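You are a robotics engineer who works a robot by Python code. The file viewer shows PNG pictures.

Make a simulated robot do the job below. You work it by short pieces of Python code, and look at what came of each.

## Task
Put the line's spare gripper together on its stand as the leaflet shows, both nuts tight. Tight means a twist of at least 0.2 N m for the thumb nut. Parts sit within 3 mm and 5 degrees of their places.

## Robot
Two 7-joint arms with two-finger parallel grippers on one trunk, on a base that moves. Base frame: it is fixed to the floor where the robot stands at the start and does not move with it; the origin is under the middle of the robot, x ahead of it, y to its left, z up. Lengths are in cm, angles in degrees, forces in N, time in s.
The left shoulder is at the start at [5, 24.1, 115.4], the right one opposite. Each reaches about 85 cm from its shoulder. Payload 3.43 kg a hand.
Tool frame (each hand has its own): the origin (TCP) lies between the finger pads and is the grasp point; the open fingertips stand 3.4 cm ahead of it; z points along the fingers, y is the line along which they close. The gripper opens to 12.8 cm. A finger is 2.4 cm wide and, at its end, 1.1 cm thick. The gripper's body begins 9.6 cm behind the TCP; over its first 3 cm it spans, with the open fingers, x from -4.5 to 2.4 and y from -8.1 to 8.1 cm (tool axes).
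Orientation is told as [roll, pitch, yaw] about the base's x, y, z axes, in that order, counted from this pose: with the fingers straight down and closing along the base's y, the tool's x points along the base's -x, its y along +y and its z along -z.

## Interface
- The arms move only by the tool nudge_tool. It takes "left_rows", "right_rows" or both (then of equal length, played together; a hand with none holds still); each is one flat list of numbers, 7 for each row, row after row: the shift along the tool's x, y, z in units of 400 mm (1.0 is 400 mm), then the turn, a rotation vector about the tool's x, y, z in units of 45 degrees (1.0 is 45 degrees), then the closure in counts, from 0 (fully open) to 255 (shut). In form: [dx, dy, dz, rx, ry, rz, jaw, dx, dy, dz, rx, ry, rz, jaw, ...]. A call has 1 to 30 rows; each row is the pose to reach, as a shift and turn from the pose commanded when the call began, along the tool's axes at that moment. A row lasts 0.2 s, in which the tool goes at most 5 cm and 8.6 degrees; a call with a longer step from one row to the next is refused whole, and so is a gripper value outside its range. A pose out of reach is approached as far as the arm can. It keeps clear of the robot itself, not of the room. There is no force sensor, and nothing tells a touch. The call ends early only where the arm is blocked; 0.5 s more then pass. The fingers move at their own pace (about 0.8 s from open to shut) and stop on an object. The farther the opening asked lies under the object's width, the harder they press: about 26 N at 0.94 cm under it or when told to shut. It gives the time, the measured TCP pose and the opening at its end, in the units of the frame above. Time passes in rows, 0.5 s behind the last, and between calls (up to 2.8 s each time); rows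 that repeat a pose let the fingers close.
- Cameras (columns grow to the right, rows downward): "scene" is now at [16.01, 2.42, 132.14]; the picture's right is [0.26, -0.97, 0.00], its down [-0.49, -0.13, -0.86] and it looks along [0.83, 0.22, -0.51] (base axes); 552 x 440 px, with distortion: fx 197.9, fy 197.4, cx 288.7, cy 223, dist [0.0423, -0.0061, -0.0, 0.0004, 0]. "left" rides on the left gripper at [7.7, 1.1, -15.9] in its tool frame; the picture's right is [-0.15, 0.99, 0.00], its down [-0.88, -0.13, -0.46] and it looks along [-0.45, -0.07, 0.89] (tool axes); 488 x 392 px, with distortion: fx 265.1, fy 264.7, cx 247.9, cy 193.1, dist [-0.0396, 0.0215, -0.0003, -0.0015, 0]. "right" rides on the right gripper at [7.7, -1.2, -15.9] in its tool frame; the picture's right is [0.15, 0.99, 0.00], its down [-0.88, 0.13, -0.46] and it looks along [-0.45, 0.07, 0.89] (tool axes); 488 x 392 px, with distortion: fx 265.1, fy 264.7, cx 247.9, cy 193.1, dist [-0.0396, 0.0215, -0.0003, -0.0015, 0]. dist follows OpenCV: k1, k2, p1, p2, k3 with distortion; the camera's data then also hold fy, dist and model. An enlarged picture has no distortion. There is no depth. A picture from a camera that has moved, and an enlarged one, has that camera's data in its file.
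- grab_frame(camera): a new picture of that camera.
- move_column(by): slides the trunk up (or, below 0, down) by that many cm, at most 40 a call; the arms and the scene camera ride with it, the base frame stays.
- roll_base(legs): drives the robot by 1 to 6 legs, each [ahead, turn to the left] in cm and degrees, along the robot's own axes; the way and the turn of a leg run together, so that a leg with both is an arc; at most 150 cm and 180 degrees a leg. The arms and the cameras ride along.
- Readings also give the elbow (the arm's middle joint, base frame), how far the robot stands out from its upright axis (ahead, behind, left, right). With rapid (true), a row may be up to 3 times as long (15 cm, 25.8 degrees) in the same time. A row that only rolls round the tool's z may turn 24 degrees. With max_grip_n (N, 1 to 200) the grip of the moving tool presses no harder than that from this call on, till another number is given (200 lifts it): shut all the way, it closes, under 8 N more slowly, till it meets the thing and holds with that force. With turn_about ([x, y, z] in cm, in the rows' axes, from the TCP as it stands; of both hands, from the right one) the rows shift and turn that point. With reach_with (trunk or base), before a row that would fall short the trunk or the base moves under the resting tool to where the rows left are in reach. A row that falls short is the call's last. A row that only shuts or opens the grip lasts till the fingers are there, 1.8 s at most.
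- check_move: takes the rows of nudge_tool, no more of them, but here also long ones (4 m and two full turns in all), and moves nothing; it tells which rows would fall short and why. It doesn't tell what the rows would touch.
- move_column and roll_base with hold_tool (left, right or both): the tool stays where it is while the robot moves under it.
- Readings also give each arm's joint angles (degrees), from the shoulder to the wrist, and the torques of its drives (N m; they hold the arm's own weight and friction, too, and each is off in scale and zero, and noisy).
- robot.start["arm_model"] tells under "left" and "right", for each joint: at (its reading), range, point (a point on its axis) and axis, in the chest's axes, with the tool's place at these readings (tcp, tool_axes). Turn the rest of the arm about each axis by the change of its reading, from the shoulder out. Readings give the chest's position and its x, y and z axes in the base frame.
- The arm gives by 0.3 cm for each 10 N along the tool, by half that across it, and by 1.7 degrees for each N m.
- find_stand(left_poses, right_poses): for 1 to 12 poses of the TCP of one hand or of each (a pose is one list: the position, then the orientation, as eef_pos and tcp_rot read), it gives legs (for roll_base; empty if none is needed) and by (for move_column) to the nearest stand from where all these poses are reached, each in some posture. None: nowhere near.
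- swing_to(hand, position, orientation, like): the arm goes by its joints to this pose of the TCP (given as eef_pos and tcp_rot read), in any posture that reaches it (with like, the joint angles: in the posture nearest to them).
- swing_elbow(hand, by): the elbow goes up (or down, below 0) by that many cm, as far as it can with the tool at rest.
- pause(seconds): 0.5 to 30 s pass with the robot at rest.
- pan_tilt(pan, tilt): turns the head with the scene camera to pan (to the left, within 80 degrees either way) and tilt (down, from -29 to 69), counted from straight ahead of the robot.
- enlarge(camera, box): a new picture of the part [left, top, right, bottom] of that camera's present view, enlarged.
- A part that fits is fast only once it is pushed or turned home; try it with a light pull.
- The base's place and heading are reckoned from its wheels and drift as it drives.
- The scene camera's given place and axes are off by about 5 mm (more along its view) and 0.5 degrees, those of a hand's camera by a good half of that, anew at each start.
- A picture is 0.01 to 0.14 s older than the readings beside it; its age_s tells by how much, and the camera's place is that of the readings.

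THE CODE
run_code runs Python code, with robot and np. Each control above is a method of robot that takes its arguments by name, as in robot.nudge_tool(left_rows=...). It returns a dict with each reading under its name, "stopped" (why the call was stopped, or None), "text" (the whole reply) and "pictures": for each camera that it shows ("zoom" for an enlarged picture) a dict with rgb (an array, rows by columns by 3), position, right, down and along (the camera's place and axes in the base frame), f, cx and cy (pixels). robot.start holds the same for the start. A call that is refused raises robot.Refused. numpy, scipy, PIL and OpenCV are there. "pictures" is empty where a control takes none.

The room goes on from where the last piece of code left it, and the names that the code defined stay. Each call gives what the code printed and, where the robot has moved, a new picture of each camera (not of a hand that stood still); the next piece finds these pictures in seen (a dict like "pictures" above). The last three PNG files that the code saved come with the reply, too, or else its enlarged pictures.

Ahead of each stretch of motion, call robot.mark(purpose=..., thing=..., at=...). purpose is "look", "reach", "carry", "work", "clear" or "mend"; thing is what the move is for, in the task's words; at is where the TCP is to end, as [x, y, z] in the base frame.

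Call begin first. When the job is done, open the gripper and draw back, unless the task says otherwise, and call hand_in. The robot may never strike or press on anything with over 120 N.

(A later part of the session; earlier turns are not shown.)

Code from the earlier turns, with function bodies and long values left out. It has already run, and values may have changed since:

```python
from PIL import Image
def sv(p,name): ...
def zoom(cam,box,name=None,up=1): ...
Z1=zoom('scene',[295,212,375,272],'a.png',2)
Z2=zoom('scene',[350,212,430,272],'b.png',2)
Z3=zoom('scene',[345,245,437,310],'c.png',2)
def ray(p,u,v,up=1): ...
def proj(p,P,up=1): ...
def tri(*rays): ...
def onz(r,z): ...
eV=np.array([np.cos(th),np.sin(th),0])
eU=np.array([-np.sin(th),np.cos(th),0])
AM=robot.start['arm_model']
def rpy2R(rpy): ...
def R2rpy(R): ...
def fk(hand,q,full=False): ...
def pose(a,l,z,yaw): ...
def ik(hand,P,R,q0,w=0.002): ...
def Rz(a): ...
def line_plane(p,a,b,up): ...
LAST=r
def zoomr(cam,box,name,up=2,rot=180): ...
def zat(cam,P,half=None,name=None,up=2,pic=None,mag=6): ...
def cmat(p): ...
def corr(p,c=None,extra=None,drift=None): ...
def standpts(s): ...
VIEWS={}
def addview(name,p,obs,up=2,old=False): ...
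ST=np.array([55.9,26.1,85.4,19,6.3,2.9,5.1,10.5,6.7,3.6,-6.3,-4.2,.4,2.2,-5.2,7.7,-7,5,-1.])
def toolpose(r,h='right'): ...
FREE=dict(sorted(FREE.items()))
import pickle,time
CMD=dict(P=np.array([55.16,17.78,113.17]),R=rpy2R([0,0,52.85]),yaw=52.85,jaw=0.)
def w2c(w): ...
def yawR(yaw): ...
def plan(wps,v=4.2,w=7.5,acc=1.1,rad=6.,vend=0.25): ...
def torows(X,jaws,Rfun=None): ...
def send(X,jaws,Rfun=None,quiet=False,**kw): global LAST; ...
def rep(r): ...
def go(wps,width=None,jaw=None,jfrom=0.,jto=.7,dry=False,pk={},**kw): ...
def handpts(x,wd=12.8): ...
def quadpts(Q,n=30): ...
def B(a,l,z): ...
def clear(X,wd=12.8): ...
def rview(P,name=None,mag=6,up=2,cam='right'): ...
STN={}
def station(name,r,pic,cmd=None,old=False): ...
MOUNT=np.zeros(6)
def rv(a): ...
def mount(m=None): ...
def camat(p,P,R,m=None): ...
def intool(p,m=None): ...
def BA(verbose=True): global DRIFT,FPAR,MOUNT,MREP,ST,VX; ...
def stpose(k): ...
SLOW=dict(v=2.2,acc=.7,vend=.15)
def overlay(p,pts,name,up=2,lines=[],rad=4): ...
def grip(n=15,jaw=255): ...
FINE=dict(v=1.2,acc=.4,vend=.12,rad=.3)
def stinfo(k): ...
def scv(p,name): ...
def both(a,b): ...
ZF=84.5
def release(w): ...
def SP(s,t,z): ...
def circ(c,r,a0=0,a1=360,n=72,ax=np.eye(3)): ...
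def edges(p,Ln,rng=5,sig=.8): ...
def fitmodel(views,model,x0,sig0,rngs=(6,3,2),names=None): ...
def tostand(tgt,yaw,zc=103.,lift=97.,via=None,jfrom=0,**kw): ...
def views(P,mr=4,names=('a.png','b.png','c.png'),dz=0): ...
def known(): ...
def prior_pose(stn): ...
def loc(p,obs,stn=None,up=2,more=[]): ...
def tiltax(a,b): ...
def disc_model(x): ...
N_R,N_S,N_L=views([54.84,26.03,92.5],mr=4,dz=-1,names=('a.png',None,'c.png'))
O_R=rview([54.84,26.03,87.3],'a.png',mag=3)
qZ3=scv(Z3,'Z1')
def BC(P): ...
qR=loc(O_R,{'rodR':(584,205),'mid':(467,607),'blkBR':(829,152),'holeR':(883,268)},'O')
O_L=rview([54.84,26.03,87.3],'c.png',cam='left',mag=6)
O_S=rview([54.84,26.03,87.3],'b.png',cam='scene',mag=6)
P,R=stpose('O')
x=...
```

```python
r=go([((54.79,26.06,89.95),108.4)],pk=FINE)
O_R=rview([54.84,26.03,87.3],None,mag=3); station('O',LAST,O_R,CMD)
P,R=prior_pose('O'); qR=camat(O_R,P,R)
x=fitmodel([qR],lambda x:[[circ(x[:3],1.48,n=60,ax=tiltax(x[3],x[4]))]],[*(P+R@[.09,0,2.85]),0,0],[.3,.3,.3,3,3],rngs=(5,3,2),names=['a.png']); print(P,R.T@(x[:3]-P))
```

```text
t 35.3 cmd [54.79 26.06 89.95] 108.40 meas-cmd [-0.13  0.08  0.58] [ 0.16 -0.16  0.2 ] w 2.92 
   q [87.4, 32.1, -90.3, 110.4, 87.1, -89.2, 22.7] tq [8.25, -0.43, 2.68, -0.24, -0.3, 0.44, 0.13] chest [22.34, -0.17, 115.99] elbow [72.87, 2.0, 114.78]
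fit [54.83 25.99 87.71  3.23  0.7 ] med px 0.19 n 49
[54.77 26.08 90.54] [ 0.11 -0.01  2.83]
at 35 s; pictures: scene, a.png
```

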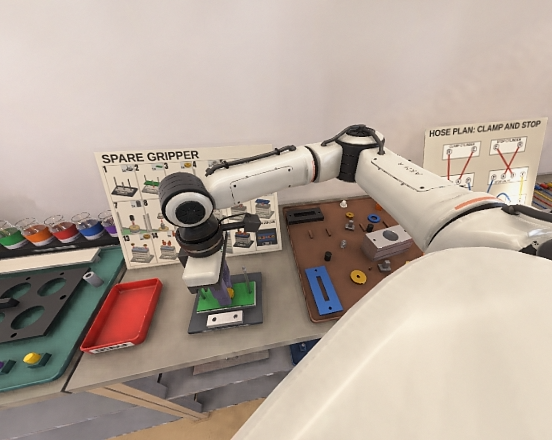

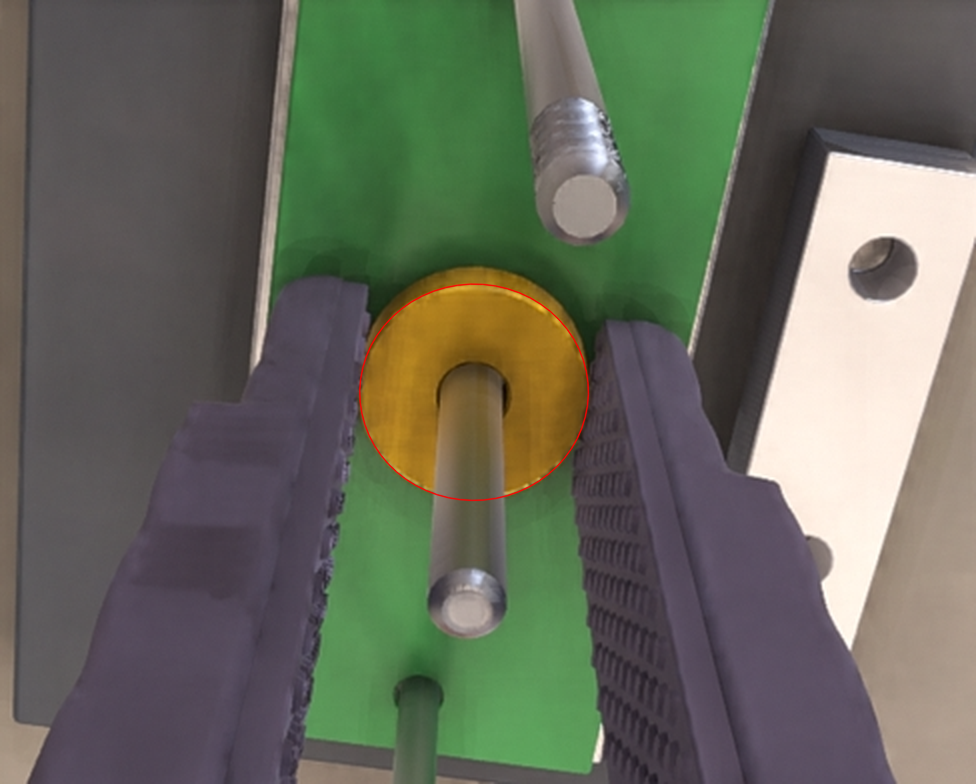

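```python
def crop(p,c,name,half=50,k=8,src=2):
    u,v=c[0]/src,c[1]/src; im=Image.fromarray(p['rgb']); x0,y0=int(u-half),int(v-half)
    im=im.crop((x0,y0,x0+2*half,y0+2*half)).resize((2*half*k,2*half*k),Image.BICUBIC); 
    if name: im.save(name)
    return im,(x0,y0)
def sheet(items,name,half=30,k=6):
    ims=[crop(p,c,None,half,k) for p,c in items]; w=2*half*k; n=len(ims); cols=min(3,n)
    S=Image.new('RGB',(w*cols,w*((n+cols-1)//cols)))
    for i,(im,o) in enumerate(ims): S.paste(im,(w*(i%cols),w*(i//cols)))
    S.save(name); return [o for _,o in ims]
print(sheet([(O_S,(205,655)),(O_S,(885,575)),(O_S,(885,310)),(O_L,(130,40)),(O_L,(940,395)),(O_L,(865,700))],'a.png'))
qS=loc(O_S,{'rodR':(750,123),'blkBL':(333,695),'blkBR':(737,643),'blkFL':(314,821),'blkFR':(733,764),'holeL':(404,745),'holeR':(656,712)})
qL=loc(O_L,{'rodL':(519,761),'blkBL':(798,255),'blkFL':(831,123),'holeL':(721,148),'blkBR':(313,38)})
print('FL',*tri(ray(qS,194,643,2),ray(qL,948,405,2)),'FR',*tri(ray(qS,878,561,2),ray(qL,117,42,2)))
```

```text
[(72, 297), (412, 257), (412, 125), (35, -10), (440, 167), (402, 320)]
scene loc [-0.05 -0.08 -0.04 -0.02  0.01 -0.09] res [-0.4 -0.6  0.4  0.2  0.2  0.3 -0.2 -0.9 -0.3 -0.2  0.1  0.5  0.3  0.5]
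left loc [-0.   -0.02 -0.05  0.12  0.11 -0.04] res [-0.2  0.4 -0.5 -0.7  0.  -0.4  0.6 -0.3  0.2  1.1]
FL [50.25 31.1  86.73] [0.009, 0.009] FR [54.12 19.29 86.76] [0.024, 0.024]
at 35 s; pictures: a.png
```

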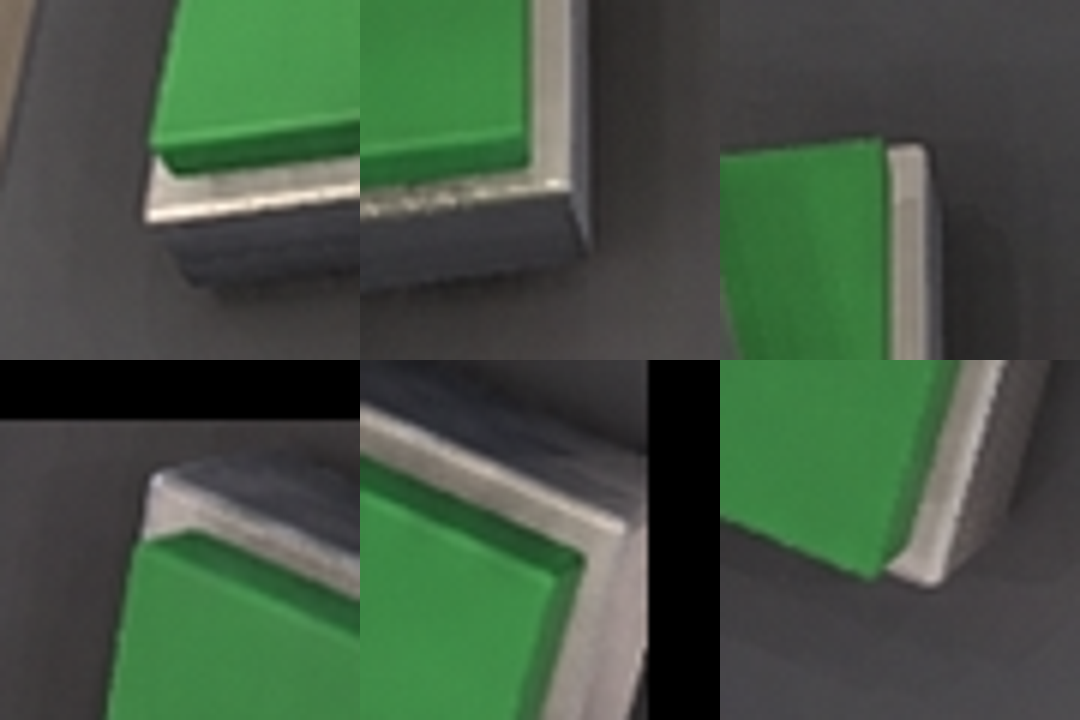

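```python
P,R=stpose('O'); qR=camat(O_R,*prior_pose('O'))
def dm(x):
    A=tiltax(x[3],x[4]); c=x[:3]; b=c-A[:,2]*x[5]
    return [[circ(c,1.48,n=60,ax=A),circ(b,1.48,-120,-25,n=20,ax=A)],[circ(c,1.48,-80,0,n=20,ax=A),circ(b,1.48,-140,-70,n=20,ax=A)],[circ(c,1.48,0,170,n=30,ax=A),circ(b,1.48,90,180,n=20,ax=A)]]
x=fitmodel([qR,qS,qL],dm,[54.82,25.98,87.67,3,0,.65],[.3,.3,.3,3,3,.3],rngs=(5,3,2),names=[None,'b.png','c.png'])
crop(O_L,(520,430),'a.png',half=60)
```

```text
fit [54.81 26.02 87.57  0.66 -0.6   0.7 ] med px 0.24 n 144
at 35 s; pictures: b.png, c.png, a.png
```

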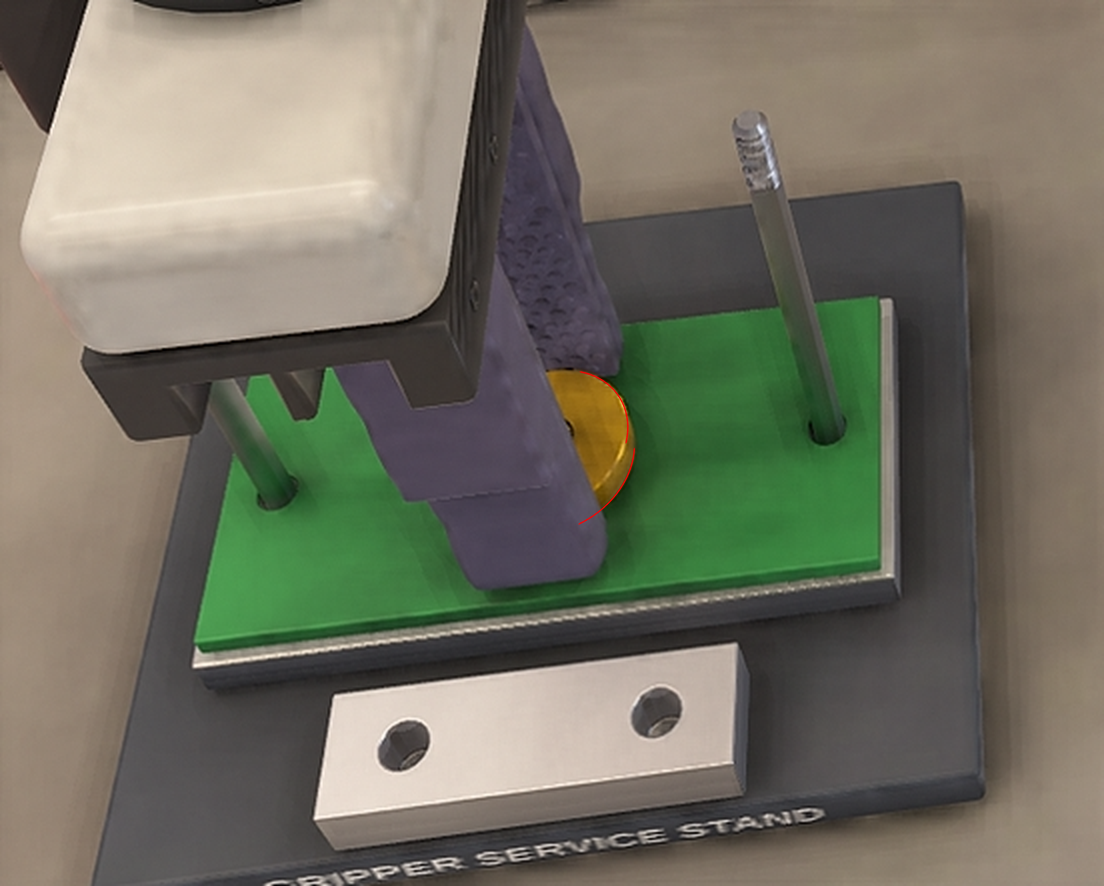

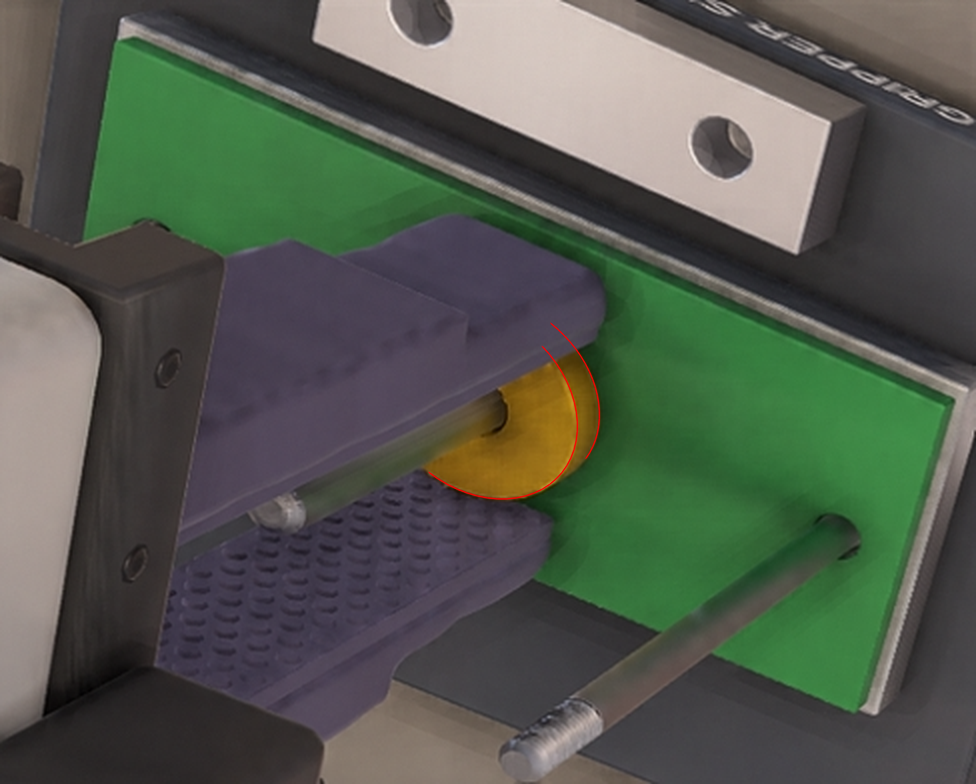

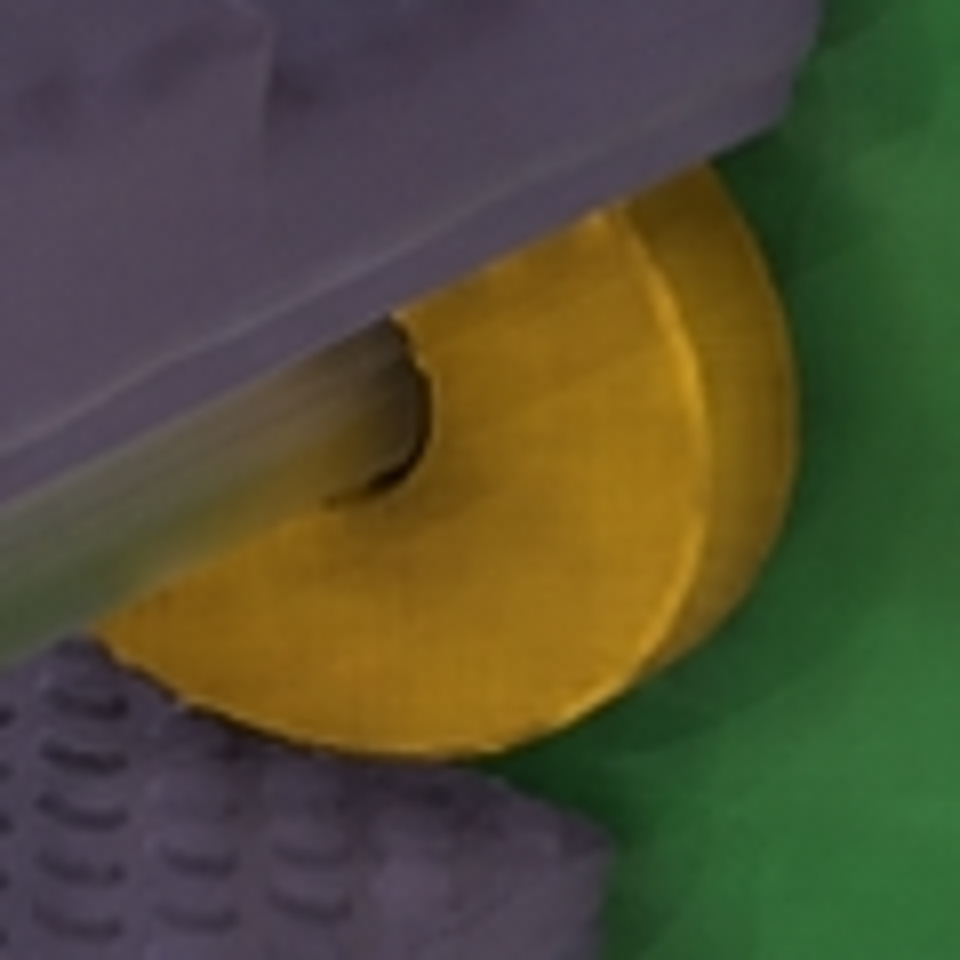

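```python
ZF=84.33
def fromstand(tgt,yaw,width,zc=101.8,zt=96,via=None,jfrom=.3,rad=None,**kw):
    P=CMD['P']; wp=[((P[0],P[1],zc),CMD['yaw'])]+([(via,(CMD['yaw']+yaw)/2)] if via is not None else [])+[((tgt[0],tgt[1],zt),yaw),(tgt,yaw)]
    pk=dict(rad=rad or [4]+([14] if via is not None else [])+[4])
    X,j=go(wp,width=width,jfrom=jfrom,dry=True,pk=pk); c=clear(X,max(width,6)); t=robot.check_move(right_rows=torows(X[:30],j[:30]))['text']; print('rows',len(X),'leaflet clearance',c,t); assert c>2.5 and t.startswith('every')
    return go(wp,width=width,jfrom=jfrom,pk=pk,**kw)
robot.mark(purpose='clear',thing='yellow washer (step 3)',at=[54.8,26,99])
r=send([[54.79,26.04,90.5,108.4]],[CMD['jaw']],quiet=True); r=release(3.8)
robot.mark(purpose='reach',thing='grey piston (step 4)',at=[66.6,-13.9,88.6])
r=fromstand((66.65,-13.95,92.3),108.4,3.3,zc=102.5,zt=98)
P_R=rview([66.6,-13.9,85.5],'a.png',mag=1.5); station('P',LAST,P_R,CMD)
P_R2=rview([66.6,-13.9,85.5],'b.png',mag=4.5)
P_L=rview([54.84,26.03,88],'c.png',cam='left',mag=6)
```

```text
rows 17 leaflet clearance 11.2 right hand would fall short: row 11, 12, 13, 14, 15, 16, 17 (row 11: joint 4 at its end (1 is at the shoulder); short by 2.7 cm and 0.0 degrees; the last pose is in reach with the trunk moved by -5.0 cm; with reach_with the robot looks for a place from which the rows are in reach)
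Traceback (most recent call last):
  File "code43", line 11, in <module>
    r=fromstand((66.65,-13.95,92.3),108.4,3.3,zc=102.5,zt=98)
  File "code43", line 6, in fromstand
    X,j=go(wp,width=width,jfrom=jfrom,dry=True,pk=pk); c=clear(X,max(width,6)); t=robot.check_move(right_rows=torows(X[:30],j[:30]))['text']; print('rows',len(X),'leaflet clearance',c,t); assert c>2.5 and t.startswith('every')
                                                                                                                                                                                                   ^^^^^^^^^^^^^^^^^^^^^^^^^^^^^^^
AssertionError
at 37 s; pictures: scene, right
```

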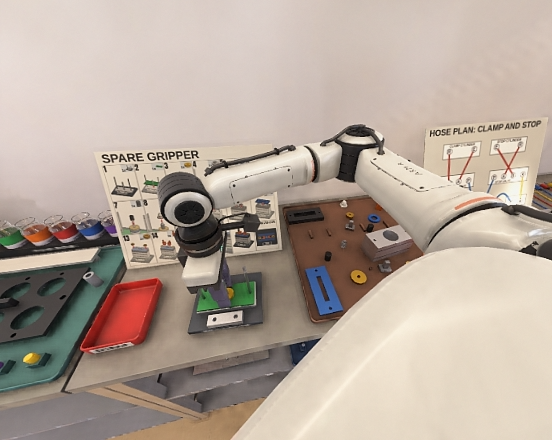

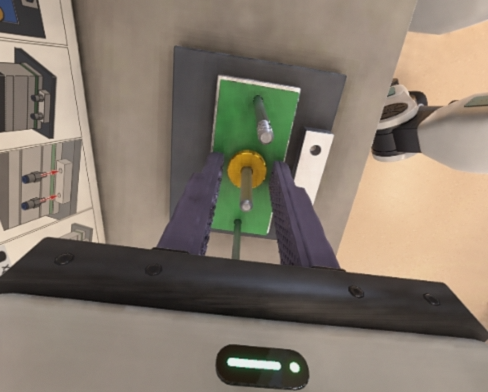

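```python
for q4 in (135,138,140,142,144):
    q=list(AM['right']['at']);q[3]=q4; P,R,pp=fk('right',q,True); print(q4,np.linalg.norm(pp[5]-pp[1]))
def shoulder(): return np.array(LAST['chest position'])+np.array(LAST['chest axes']).T@[5,-24.11,0]
SH=shoulder(); print(SH)
def dsh(P,dz=0): return np.linalg.norm(np.atleast_2d(P)[:,:3]+[0,0,23.6]-SH-[0,0,dz],axis=1)
def chk(wp,pk={},show=True):
    X=plan(wp,**pk); t=robot.check_move(right_rows=torows(X[:30],[CMD['jaw']]*30))['text']; print(dsh(X).round(1),t)
chk([((54.8,26,102),108.4),((72,-2,102),108.4),((66.65,-13.95,102),108.4),((66.65,-13.95,88.6),108.4)],dict(rad=[4,8,1]))
chk([((54.8,26,102),108.4),((72,-2,97),108.4),((68,-13.5,91),108.4),((66.65,-13.95,88.6),108.4)],dict(rad=[4,8,1]))
for k,P in {'piston':(66.65,-13.95),'gold':(66.9,-4.7),'cover':(62,4.2),'fit1':(67.3,-18.9)}.items(): print(k,[dsh([*P,z],dz).round(1)[0] for dz in (0,7) for z in (88,92,96)])
```

```text
135 27.04845333935625
138 25.605138126250992
140 24.633201310768996
142 23.653837878658187
144 22.66735611946483
[ 44.79 -10.48 115.83]
[37.9 37.9 38.  38.4 36.9 34.6 32.6 31.  29.9 29.4 29.2 28.6 27.4 25.6 24.2 22.9 22.2 22.2 22.3 22.4] right hand would fall short: row 17, 18, 19 (row 17: joint 4 at its end (1 is at the shoulder); short by 2.0 cm and 0.0 degrees; the last pose is in reach with the trunk moved by 5.0 cm; with reach_with the robot looks for a place from which the rows are in reach)
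[37.9 37.9 38.  38.4 36.9 34.4 32.3 30.5 29.2 28.5 28.1 27.6 26.7 25.2 24.  23.3 22.7 22.4] right hand would fall short: row 18 (row 18: joint 4 at its end (1 is at the shoulder); short by 0.7 cm and 0.0 degrees; the last pose is in reach with the trunk moved by 5.0 cm; with reach_with the robot looks for a place from which the rows are in reach)
piston [np.float64(22.5), np.float64(22.1), np.float64(22.5), np.float64(24.8), np.float64(23.3), np.float64(22.4)]
gold [np.float64(23.2), np.float64(22.9), np.float64(23.2), np.float64(25.5), np.float64(24.0), np.float64(23.1)]
cover [np.float64(23.0), np.float64(22.6), np.float64(22.9), np.float64(25.3), np.float64(23.8), np.float64(22.9)]
fit1 [np.float64(24.4), np.float64(24.0), np.float64(24.3), np.float64(26.5), np.float64(25.1), np.float64(24.2)]
at 37 s; pictures: scene
```

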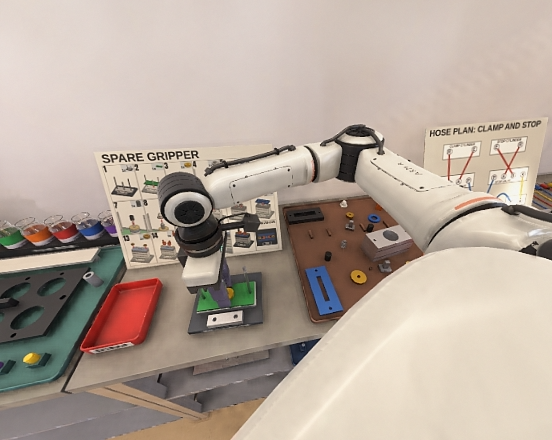

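```python
print(LAST['trunk travel left (down, up)'],LAST['right_eef_pos'],CMD['P'])
robot.mark(purpose='clear',thing='yellow washer (step 3)',at=[54.8,26,97])
r=robot.move_column(by=6.5); LAST=r; CMD['P']=CMD['P']+[0,0,6.5]; rep(r); print(r['trunk travel left (down, up)'],r['stopped'])
SH=shoulder(); print(SH)
Q_R,Q_S,Q_L=views([54.84,26.03,90],mr=2.6); station('Q',LAST,Q_R,CMD)
```

```text
[-32.7, 7.4] [54.7, 26.17, 90.67] [54.79 26.04 90.5 ]
t 38.7 cmd [54.79 26.04 97.  ] 108.40 meas-cmd [-0.07  0.05 -0.05] [-0.06 -0.13  0.2 ] w 3.74 
   q [88.8, 32.0, -91.5, 110.4, 88.2, -88.4, 22.7] tq [12.89, 0.07, 5.28, 0.16, 0.16, -0.12, 0.13] chest [22.49, -0.1, 122.07] elbow [72.76, 2.38, 121.47]
[-39.2, 0.9] None
[ 44.73 -10.67 122.07]
at 39 s; pictures: scene, right, left, a.png, b.png, c.png
```

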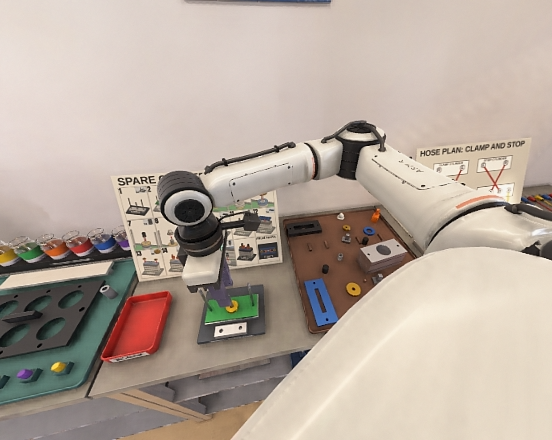

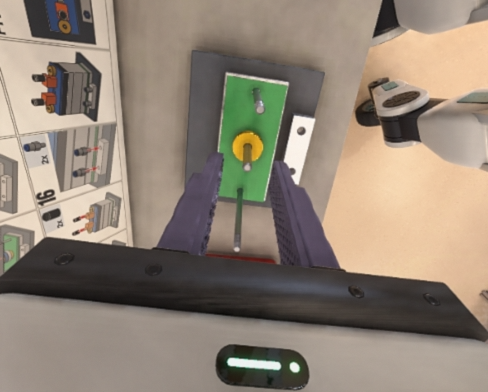

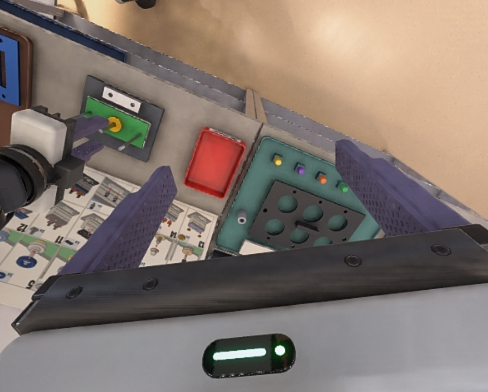

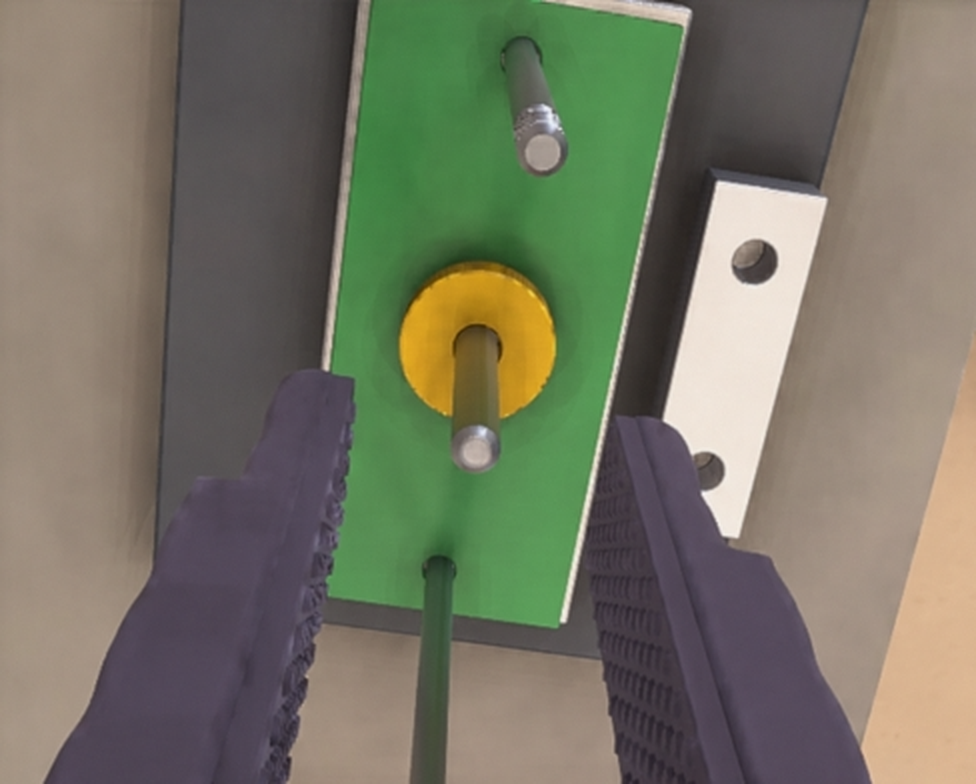

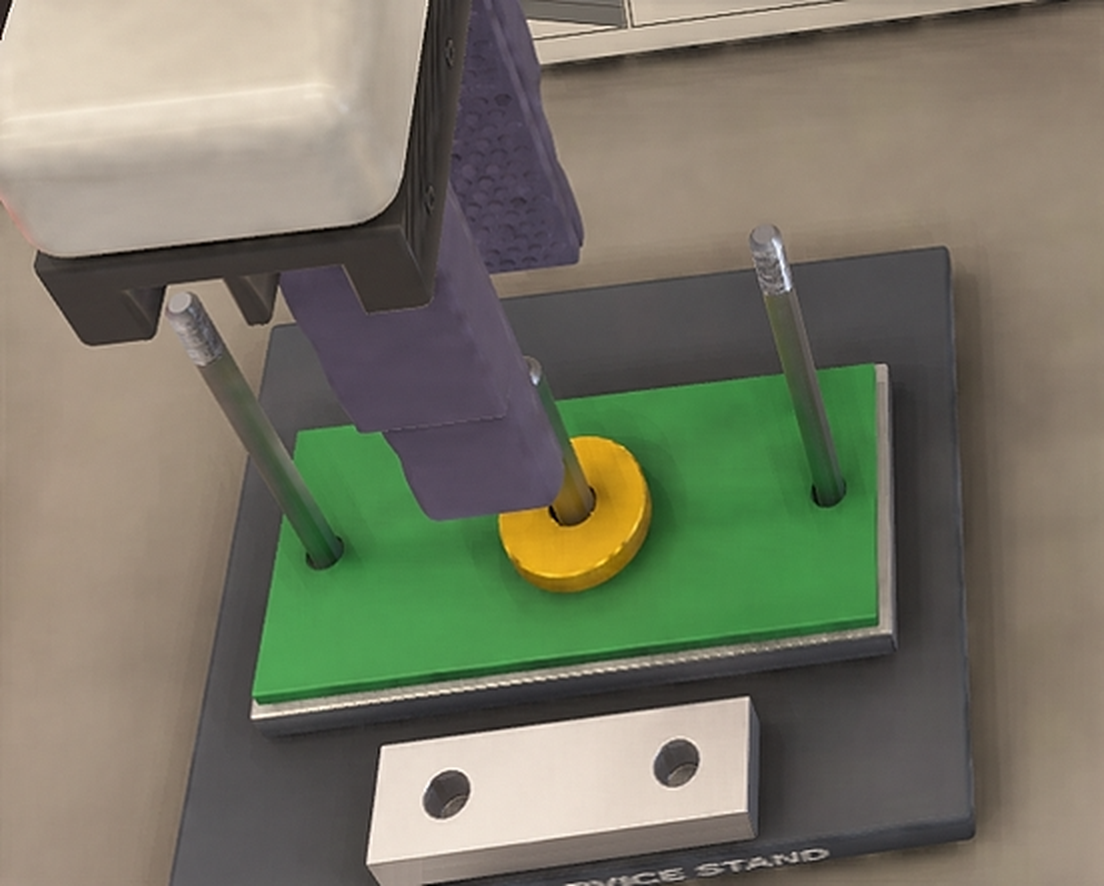

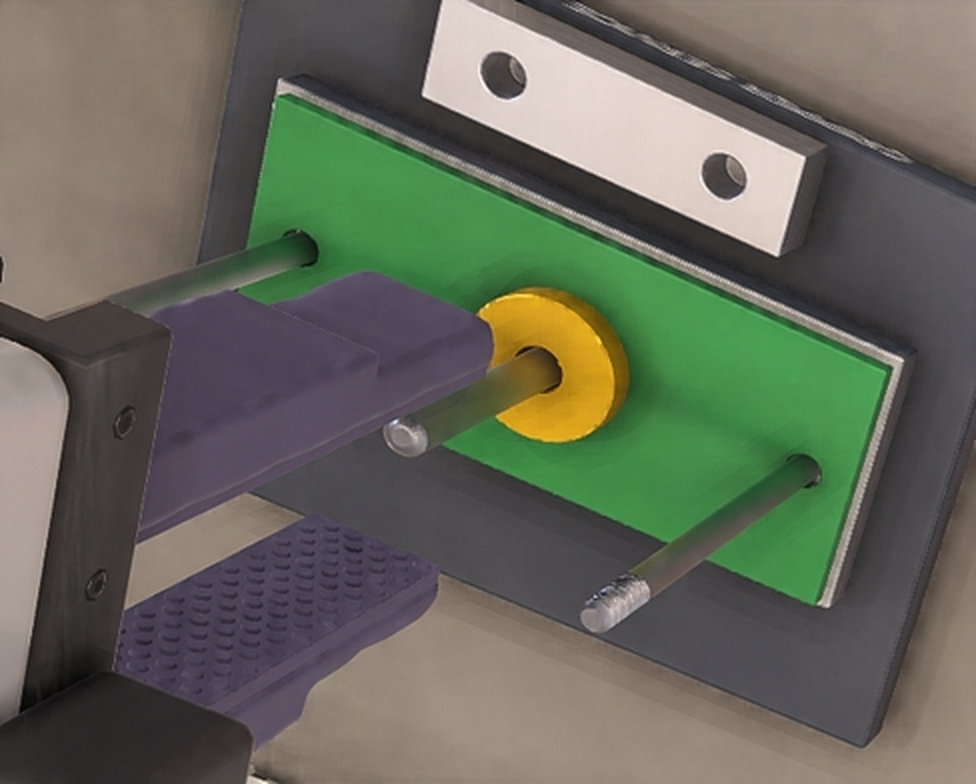

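```python
def move(wp,rad,width=None,jfrom=.3,v=4.2,**kw):
    pk=dict(rad=rad,v=v)
    X,j=go(wp,width=width,jfrom=jfrom,dry=True,pk=pk); c=clear(X,max(width or 0,6)); t=robot.check_move(right_rows=torows(X[:30],j[:30]))['text']
    print('rows',len(X),'leaflet',c,'dmin %.1f dmax %.1f'%(dsh(X).min(),dsh(X).max()),t); assert c>2.5 and t.startswith('every')
    return go(wp,width=width,jfrom=jfrom,pk=pk,**kw)
def here(z=None): P=CMD['P'].copy(); P[2]=P[2] if z is None else z; return (P,CMD['yaw'])
qR=loc(Q_R,{'rodR':(541,152),'mid':(476,450),'blkBR':(717,181),'blkFR':(827,197),'holeR':(754,261),'plFR':(691,10)},'Q')
robot.mark(purpose='reach',thing='grey piston (step 4)',at=[66.6,-13.9,88.6])
r=move([here(102.5),(B(63,-8,101),108.4),(B(63,-25,93.5),108.4),((66.7,-13.95,91),108.4)],[3,8,8],width=3.3)
P_R=rview([66.6,-13.9,85.5],'a.png',mag=1.5); station('P',LAST,P_R,CMD)
P_R2=rview([66.6,-13.9,85.5],'b.png',mag=4.5)
```

```text
right loc [-0.02  0.07  0.03  0.03 -0.02 -0.05] res [ 0.4 -0.  -0.5  0.1 -0.2 -0.4 -0.   0.4  0.2  0.2 -0.1  0. ]
Q true [54.78 26.13 96.93] true-cmd [-0.01  0.09 -0.07] [ 0.06 -0.19  0.1 ]
rows 15 leaflet 14.1 dmin 23.3 dmax 38.1 every row is in reach
t 42.1 cmd [ 66.7  -13.95  91.  ] 108.40 meas-cmd [-0.02  0.2   0.09] [-0.06  0.19 -0.  ] w 3.24 
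   q [77.5, 126.7, -103.0, 142.4, 76.2, -70.2, -38.5] tq [-1.77, 1.22, 3.54, 0.73, -0.11, -0.09, 0.19] chest [22.48, -0.12, 122.08] elbow [55.16, -39.86, 124.99]
at 42 s; pictures: scene, right, a.png, b.png
```

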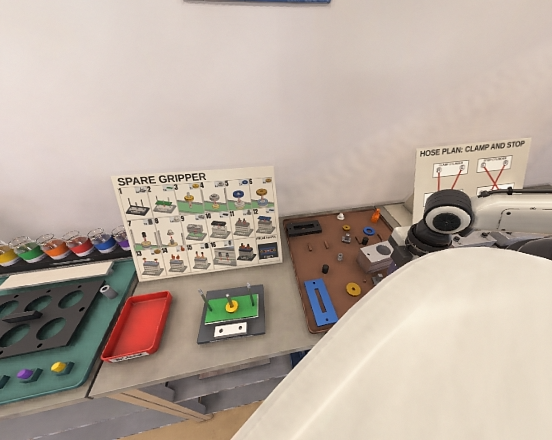

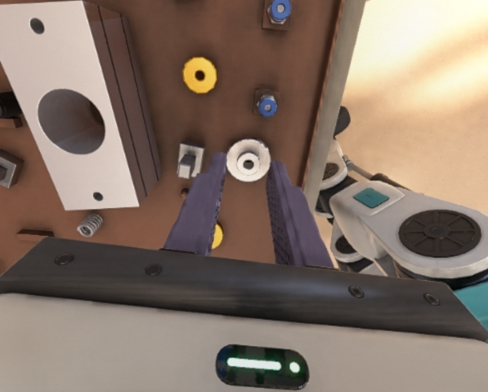

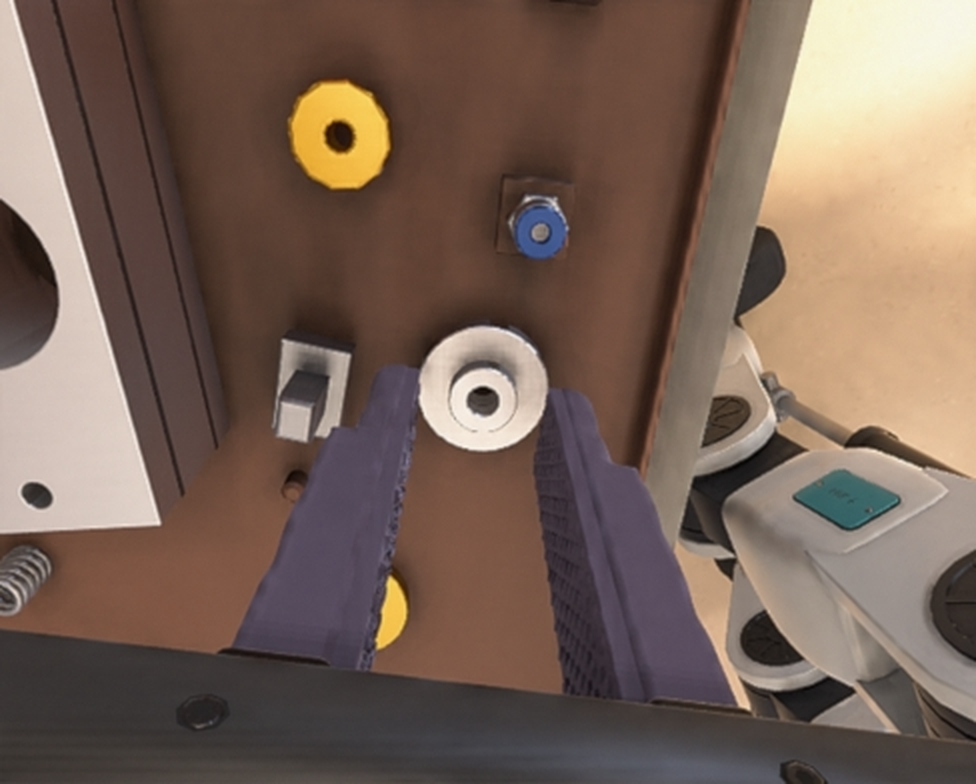

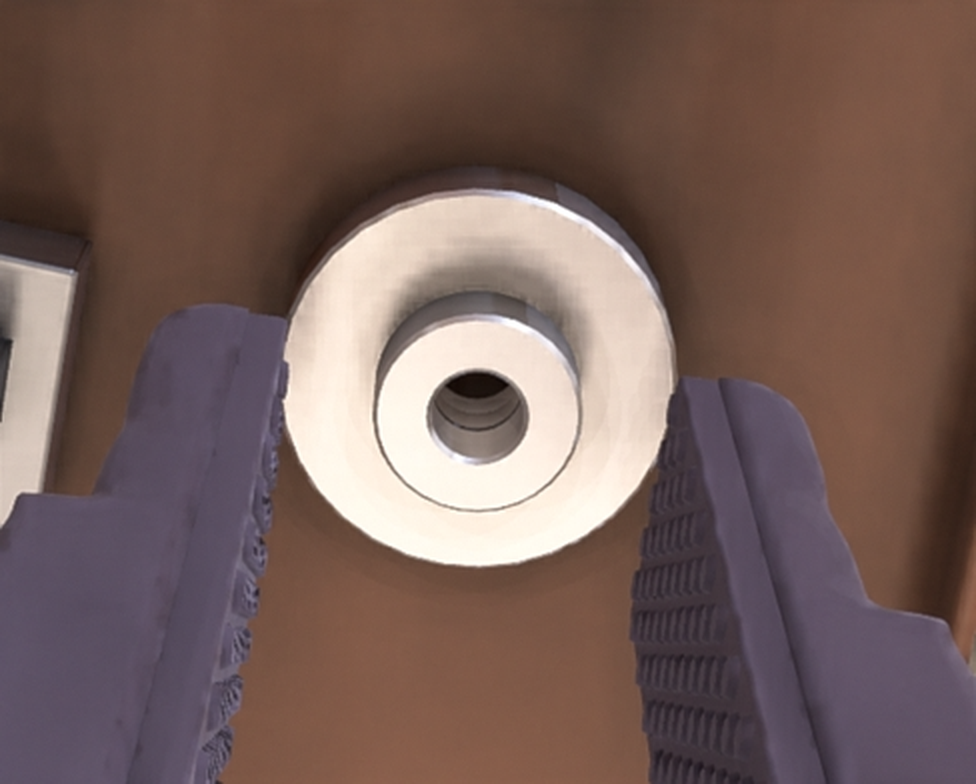

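```python
P_R3=zoom('right',[0,0,170,215],'a.png',2); P_R3['cam']='right'
P_R4=zoom('right',[165,0,315,125],'b.png',2); P_R4['cam']='right'
P_R5=zoom('right',[150,130,231,205],'c.png',2); P_R5['cam']='right'
```

```text
at 42 s; pictures: a.png, b.png, c.png
```

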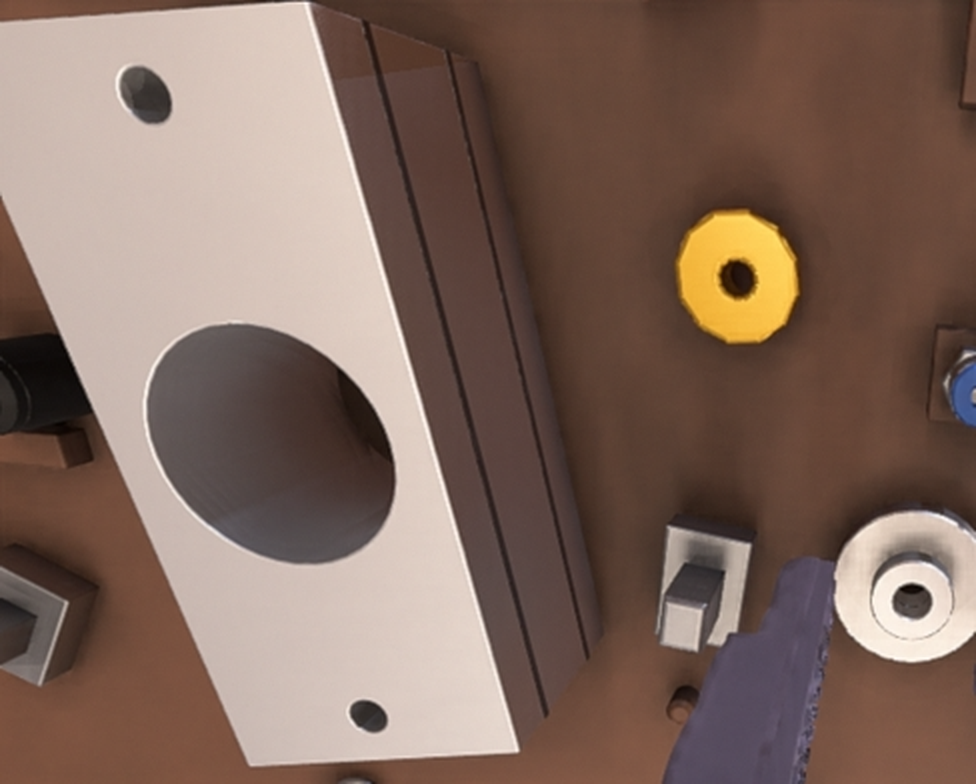

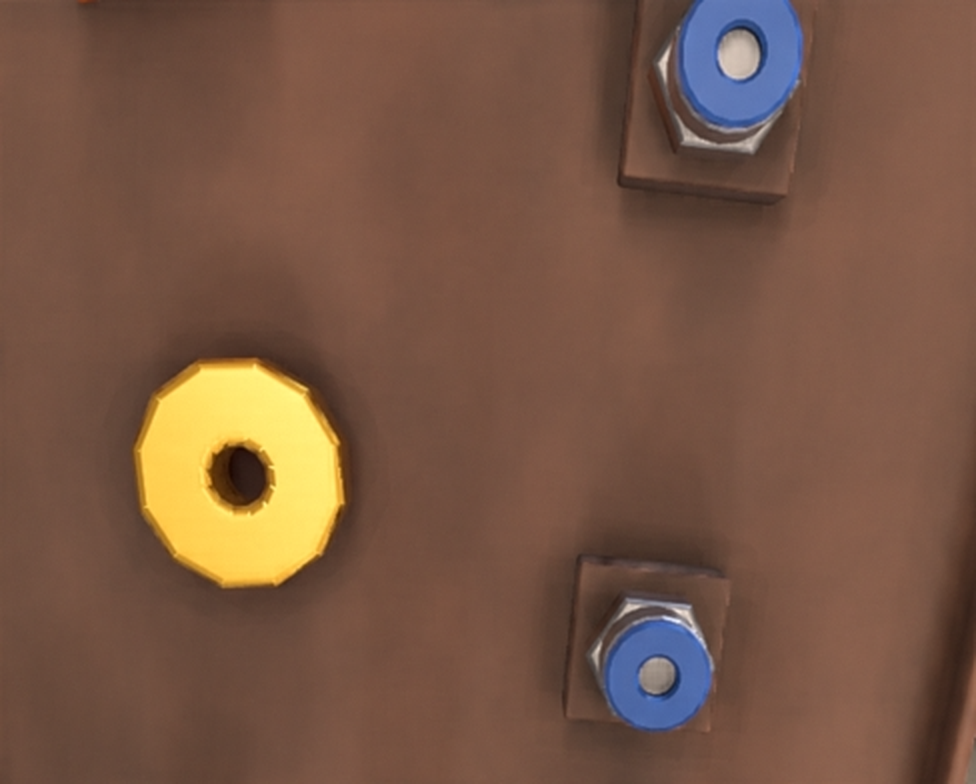

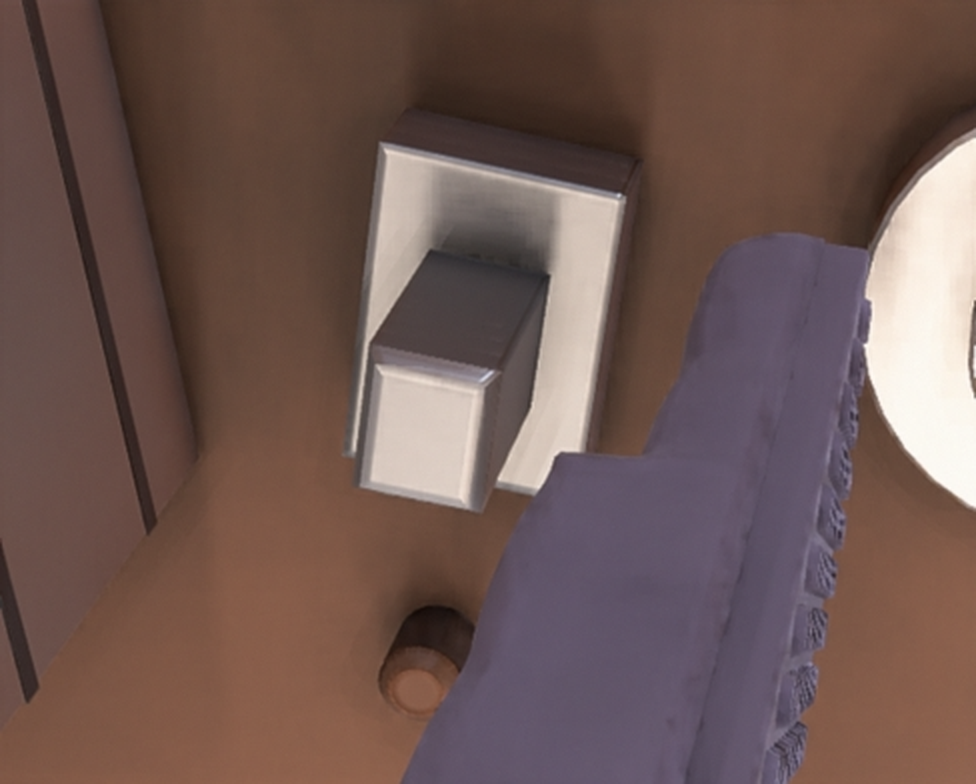

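```python
addview('P_R3',P_R3,{'hoR':(144,95),'hoL':(368,716),'hoFR':(310,3),'hoFL':(518,751),'hoBL':(248,765),'nut2':(738,278),'pist':(912,601),'peg':(680,711)}); VIEWS['P_R3']['stn']='P'
addview('P_R4',P_R4,{'fit1':(657,677),'fit2':(741,50),'nut2':(240,477)}); VIEWS['P_R4']['stn']='P'
addview('Z3',Z3,{'hoL':(294,43),'hoFL':(322,109),'hoFR':(712,42),'nut2':(660,308),'pist':(511,436),'fit1':(742,403),'peg':(257,312),'gold':(126,377)},old=True)
addview('Z2',Z2,{'hoL':(264,480),'hoR':(632,417),'hoFL':(297,557),'hoFR':(746,479),'hoBL':(165,421),'hoBR':(592,351),'nut2':(684,786),'peg':(221,790),'yel':(168,201),'fing1':(427,89),'ring':(314,322)},old=True)
VIEWS['B_S2']['obs'].update({k:(np.array(v,float)+.5)/2-.5 for k,v in {'hoL':(489,565),'hoR':(859,457),'hoFL':(534,665),'hoFR':(984,529),'hoBL':(379,494),'hoBR':(807,374)}.items()})
qP=camat(P_R3,*prior_pose('P'))
for k in ['hoR','hoL','hoFR','hoFL','hoBL']: FREE[k]=onz(ray(qP,*VIEWS['P_R3']['obs'][k]),90.4)
for k in ['nut2','pist','peg']: FREE[k]=onz(ray(qP,*VIEWS['P_R3']['obs'][k]),85.7)
FREE['hoBR']=FREE['hoFR']+FREE['hoBL']-FREE['hoFL']; FREE['fit1']=np.array([67.2,-18.8,87.8])
VIEWS['P_R4']['obs'].pop('fit2')
for k in list(STN):
    if not any(V.get('stn')==k for V in VIEWS.values()): STN.pop(k)
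t0=time.time(); BA(False); print(time.time()-t0); stinfo('P'); print(ST[:9],MOUNT)
for k in ['hoR','hoL','hoFR','hoFL','hoBL','hoBR','nut2','pist','peg','fit1','yel','ring','gold','bF','cone','nut1','fing1']: print(k,FREE[k],BC(FREE[k]))
q=camat(P_R2,*stpose('P')); z=FREE['pist'][2]
x=fitmodel([q],lambda x:[[circ([x[0],x[1],z],x[2],n=60),circ([x[0],x[1],z],x[3],n=30),circ([x[0],x[1],z-x[5]],x[4],n=60),circ([x[0],x[1],z-x[6]],x[4],-130,-20,n=20)]],[*FREE['pist'][:2],.92,.45,1.85,.7,1.45],[1,1,1,1,1,1,1],rngs=(4,2),names=['a.png'])
```

```text
19.086688995361328
P true [ 66.65 -13.86  91.03] true-cmd [-0.05  0.09  0.03] [-0.    0.19  0.08]
[54.84 26.03 86.31 18.44  6.39  2.96  5.22 10.61  6.76] [ 0.29 -0.   -0.1  -0.   -0.02 -0.21]
hoR [ 81.04 -17.28  90.45] [ 71.   -42.72  90.45]
hoL [75.78 -8.31 90.44] [ 68.95 -32.53  90.44]
hoFR [ 79.1  -19.53  90.42] [ 68.43 -44.21  90.42]
hoFL [72.9  -8.89 90.44] [ 66.04 -32.14  90.44]
hoBL [77.68 -6.08 90.43] [ 71.47 -31.04  90.43]
hoBR [ 83.89 -16.72  90.46] [ 73.88 -43.12  90.46]
nut2 [ 72.86 -18.39  85.76] [ 62.9  -41.11  85.76]
pist [ 66.5  -13.86  86.03] [ 58.37 -34.76  86.03]
peg [70.35 -8.11 85.21] [ 63.88 -30.57  85.21]
fit1 [ 67.52 -18.86  87.61] [ 57.7  -39.81  87.61]
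yel [97.95 -7.51 85.22] [ 90.17 -38.99  85.22]
ring [ 92.08 -11.57  85.06] [ 83.3  -40.92  85.06]
gold [66.91 -4.71 85.14] [ 61.73 -26.23  85.14]
bF [57.16  2.21 84.96] [ 54.76 -16.52  84.96]
cone [98.34 -1.29 86.56] [ 92.56 -33.23  86.56]
nut1 [91.61 -3.28 85.83] [ 85.55 -32.93  85.83]
fing1 [ 99.64 -14.41  89.47] [ 89.52 -46.07  89.47]
fit [ 66.5  -13.85   0.95   0.48   1.91   0.79   1.04] med px 0.20 n 145
at 42 s; pictures: a.png
```

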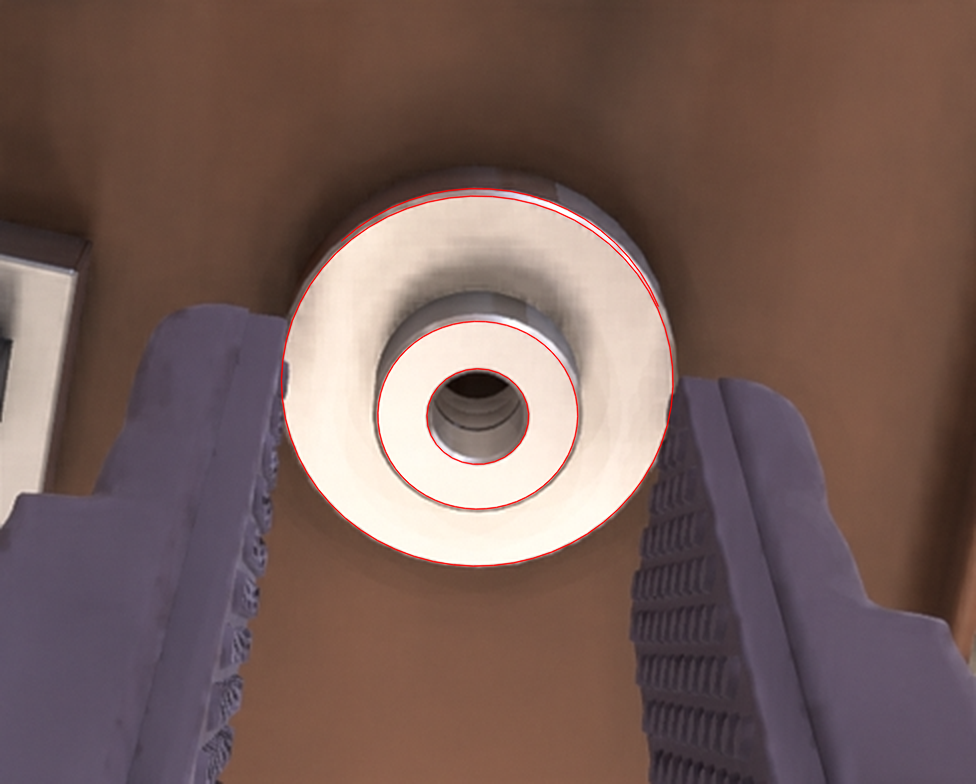

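```python
ZF=84.43
r=go([((66.55,-13.94,88.72),108.4)],pk=SLOW,quiet=True)
r=grip(12); assert 1.7<r['right_gripper_width']<2.1
robot.mark(purpose='carry',thing='grey piston (step 4)',at=[54.84,26.03,91.8])
r=move([here(92.2),(B(63,-25,95),108.4),(B(63,-8,103.5),108.4),((54.82,25.96,104),108.4),((54.82,25.96,98.1),108.4)],[1.5,6,8,3])
T_R,T_S,T_L=views([54.84,26.03,95],mr=2.6,dz=-2); station('T',LAST,T_R,CMD)
```

```text
t 44.6 cmd [ 66.55 -13.94  88.72] 108.40 meas-cmd [-0.11  0.17 -0.09] [-0.19  0.25 -0.1 ] w 1.8 
   q [76.2, 124.0, -108.0, 140.9, 71.4, -65.9, -35.8] tq [-1.29, 2.27, 3.5, 1.08, -0.04, 0.03, 0.06] chest [22.48, -0.12, 122.09] elbow [56.22, -39.09, 125.11]
rows 16 leaflet 14.8 dmin 22.8 dmax 38.1 every row is in reach
t 48.2 cmd [54.82 25.96 98.1 ] 108.40 meas-cmd [-0.05 -0.07  0.07] [-0.06  0.19 -0.1 ] w 1.8 
   q [88.5, 32.4, -88.6, 110.5, 89.2, -90.8, 22.6] tq [12.42, 0.53, 5.38, 0.18, -0.07, 0.03, 0.15] chest [22.46, -0.1, 121.95] elbow [72.82, 2.18, 121.19]
at 48 s; pictures: scene, right, a.png, b.png, c.png
```

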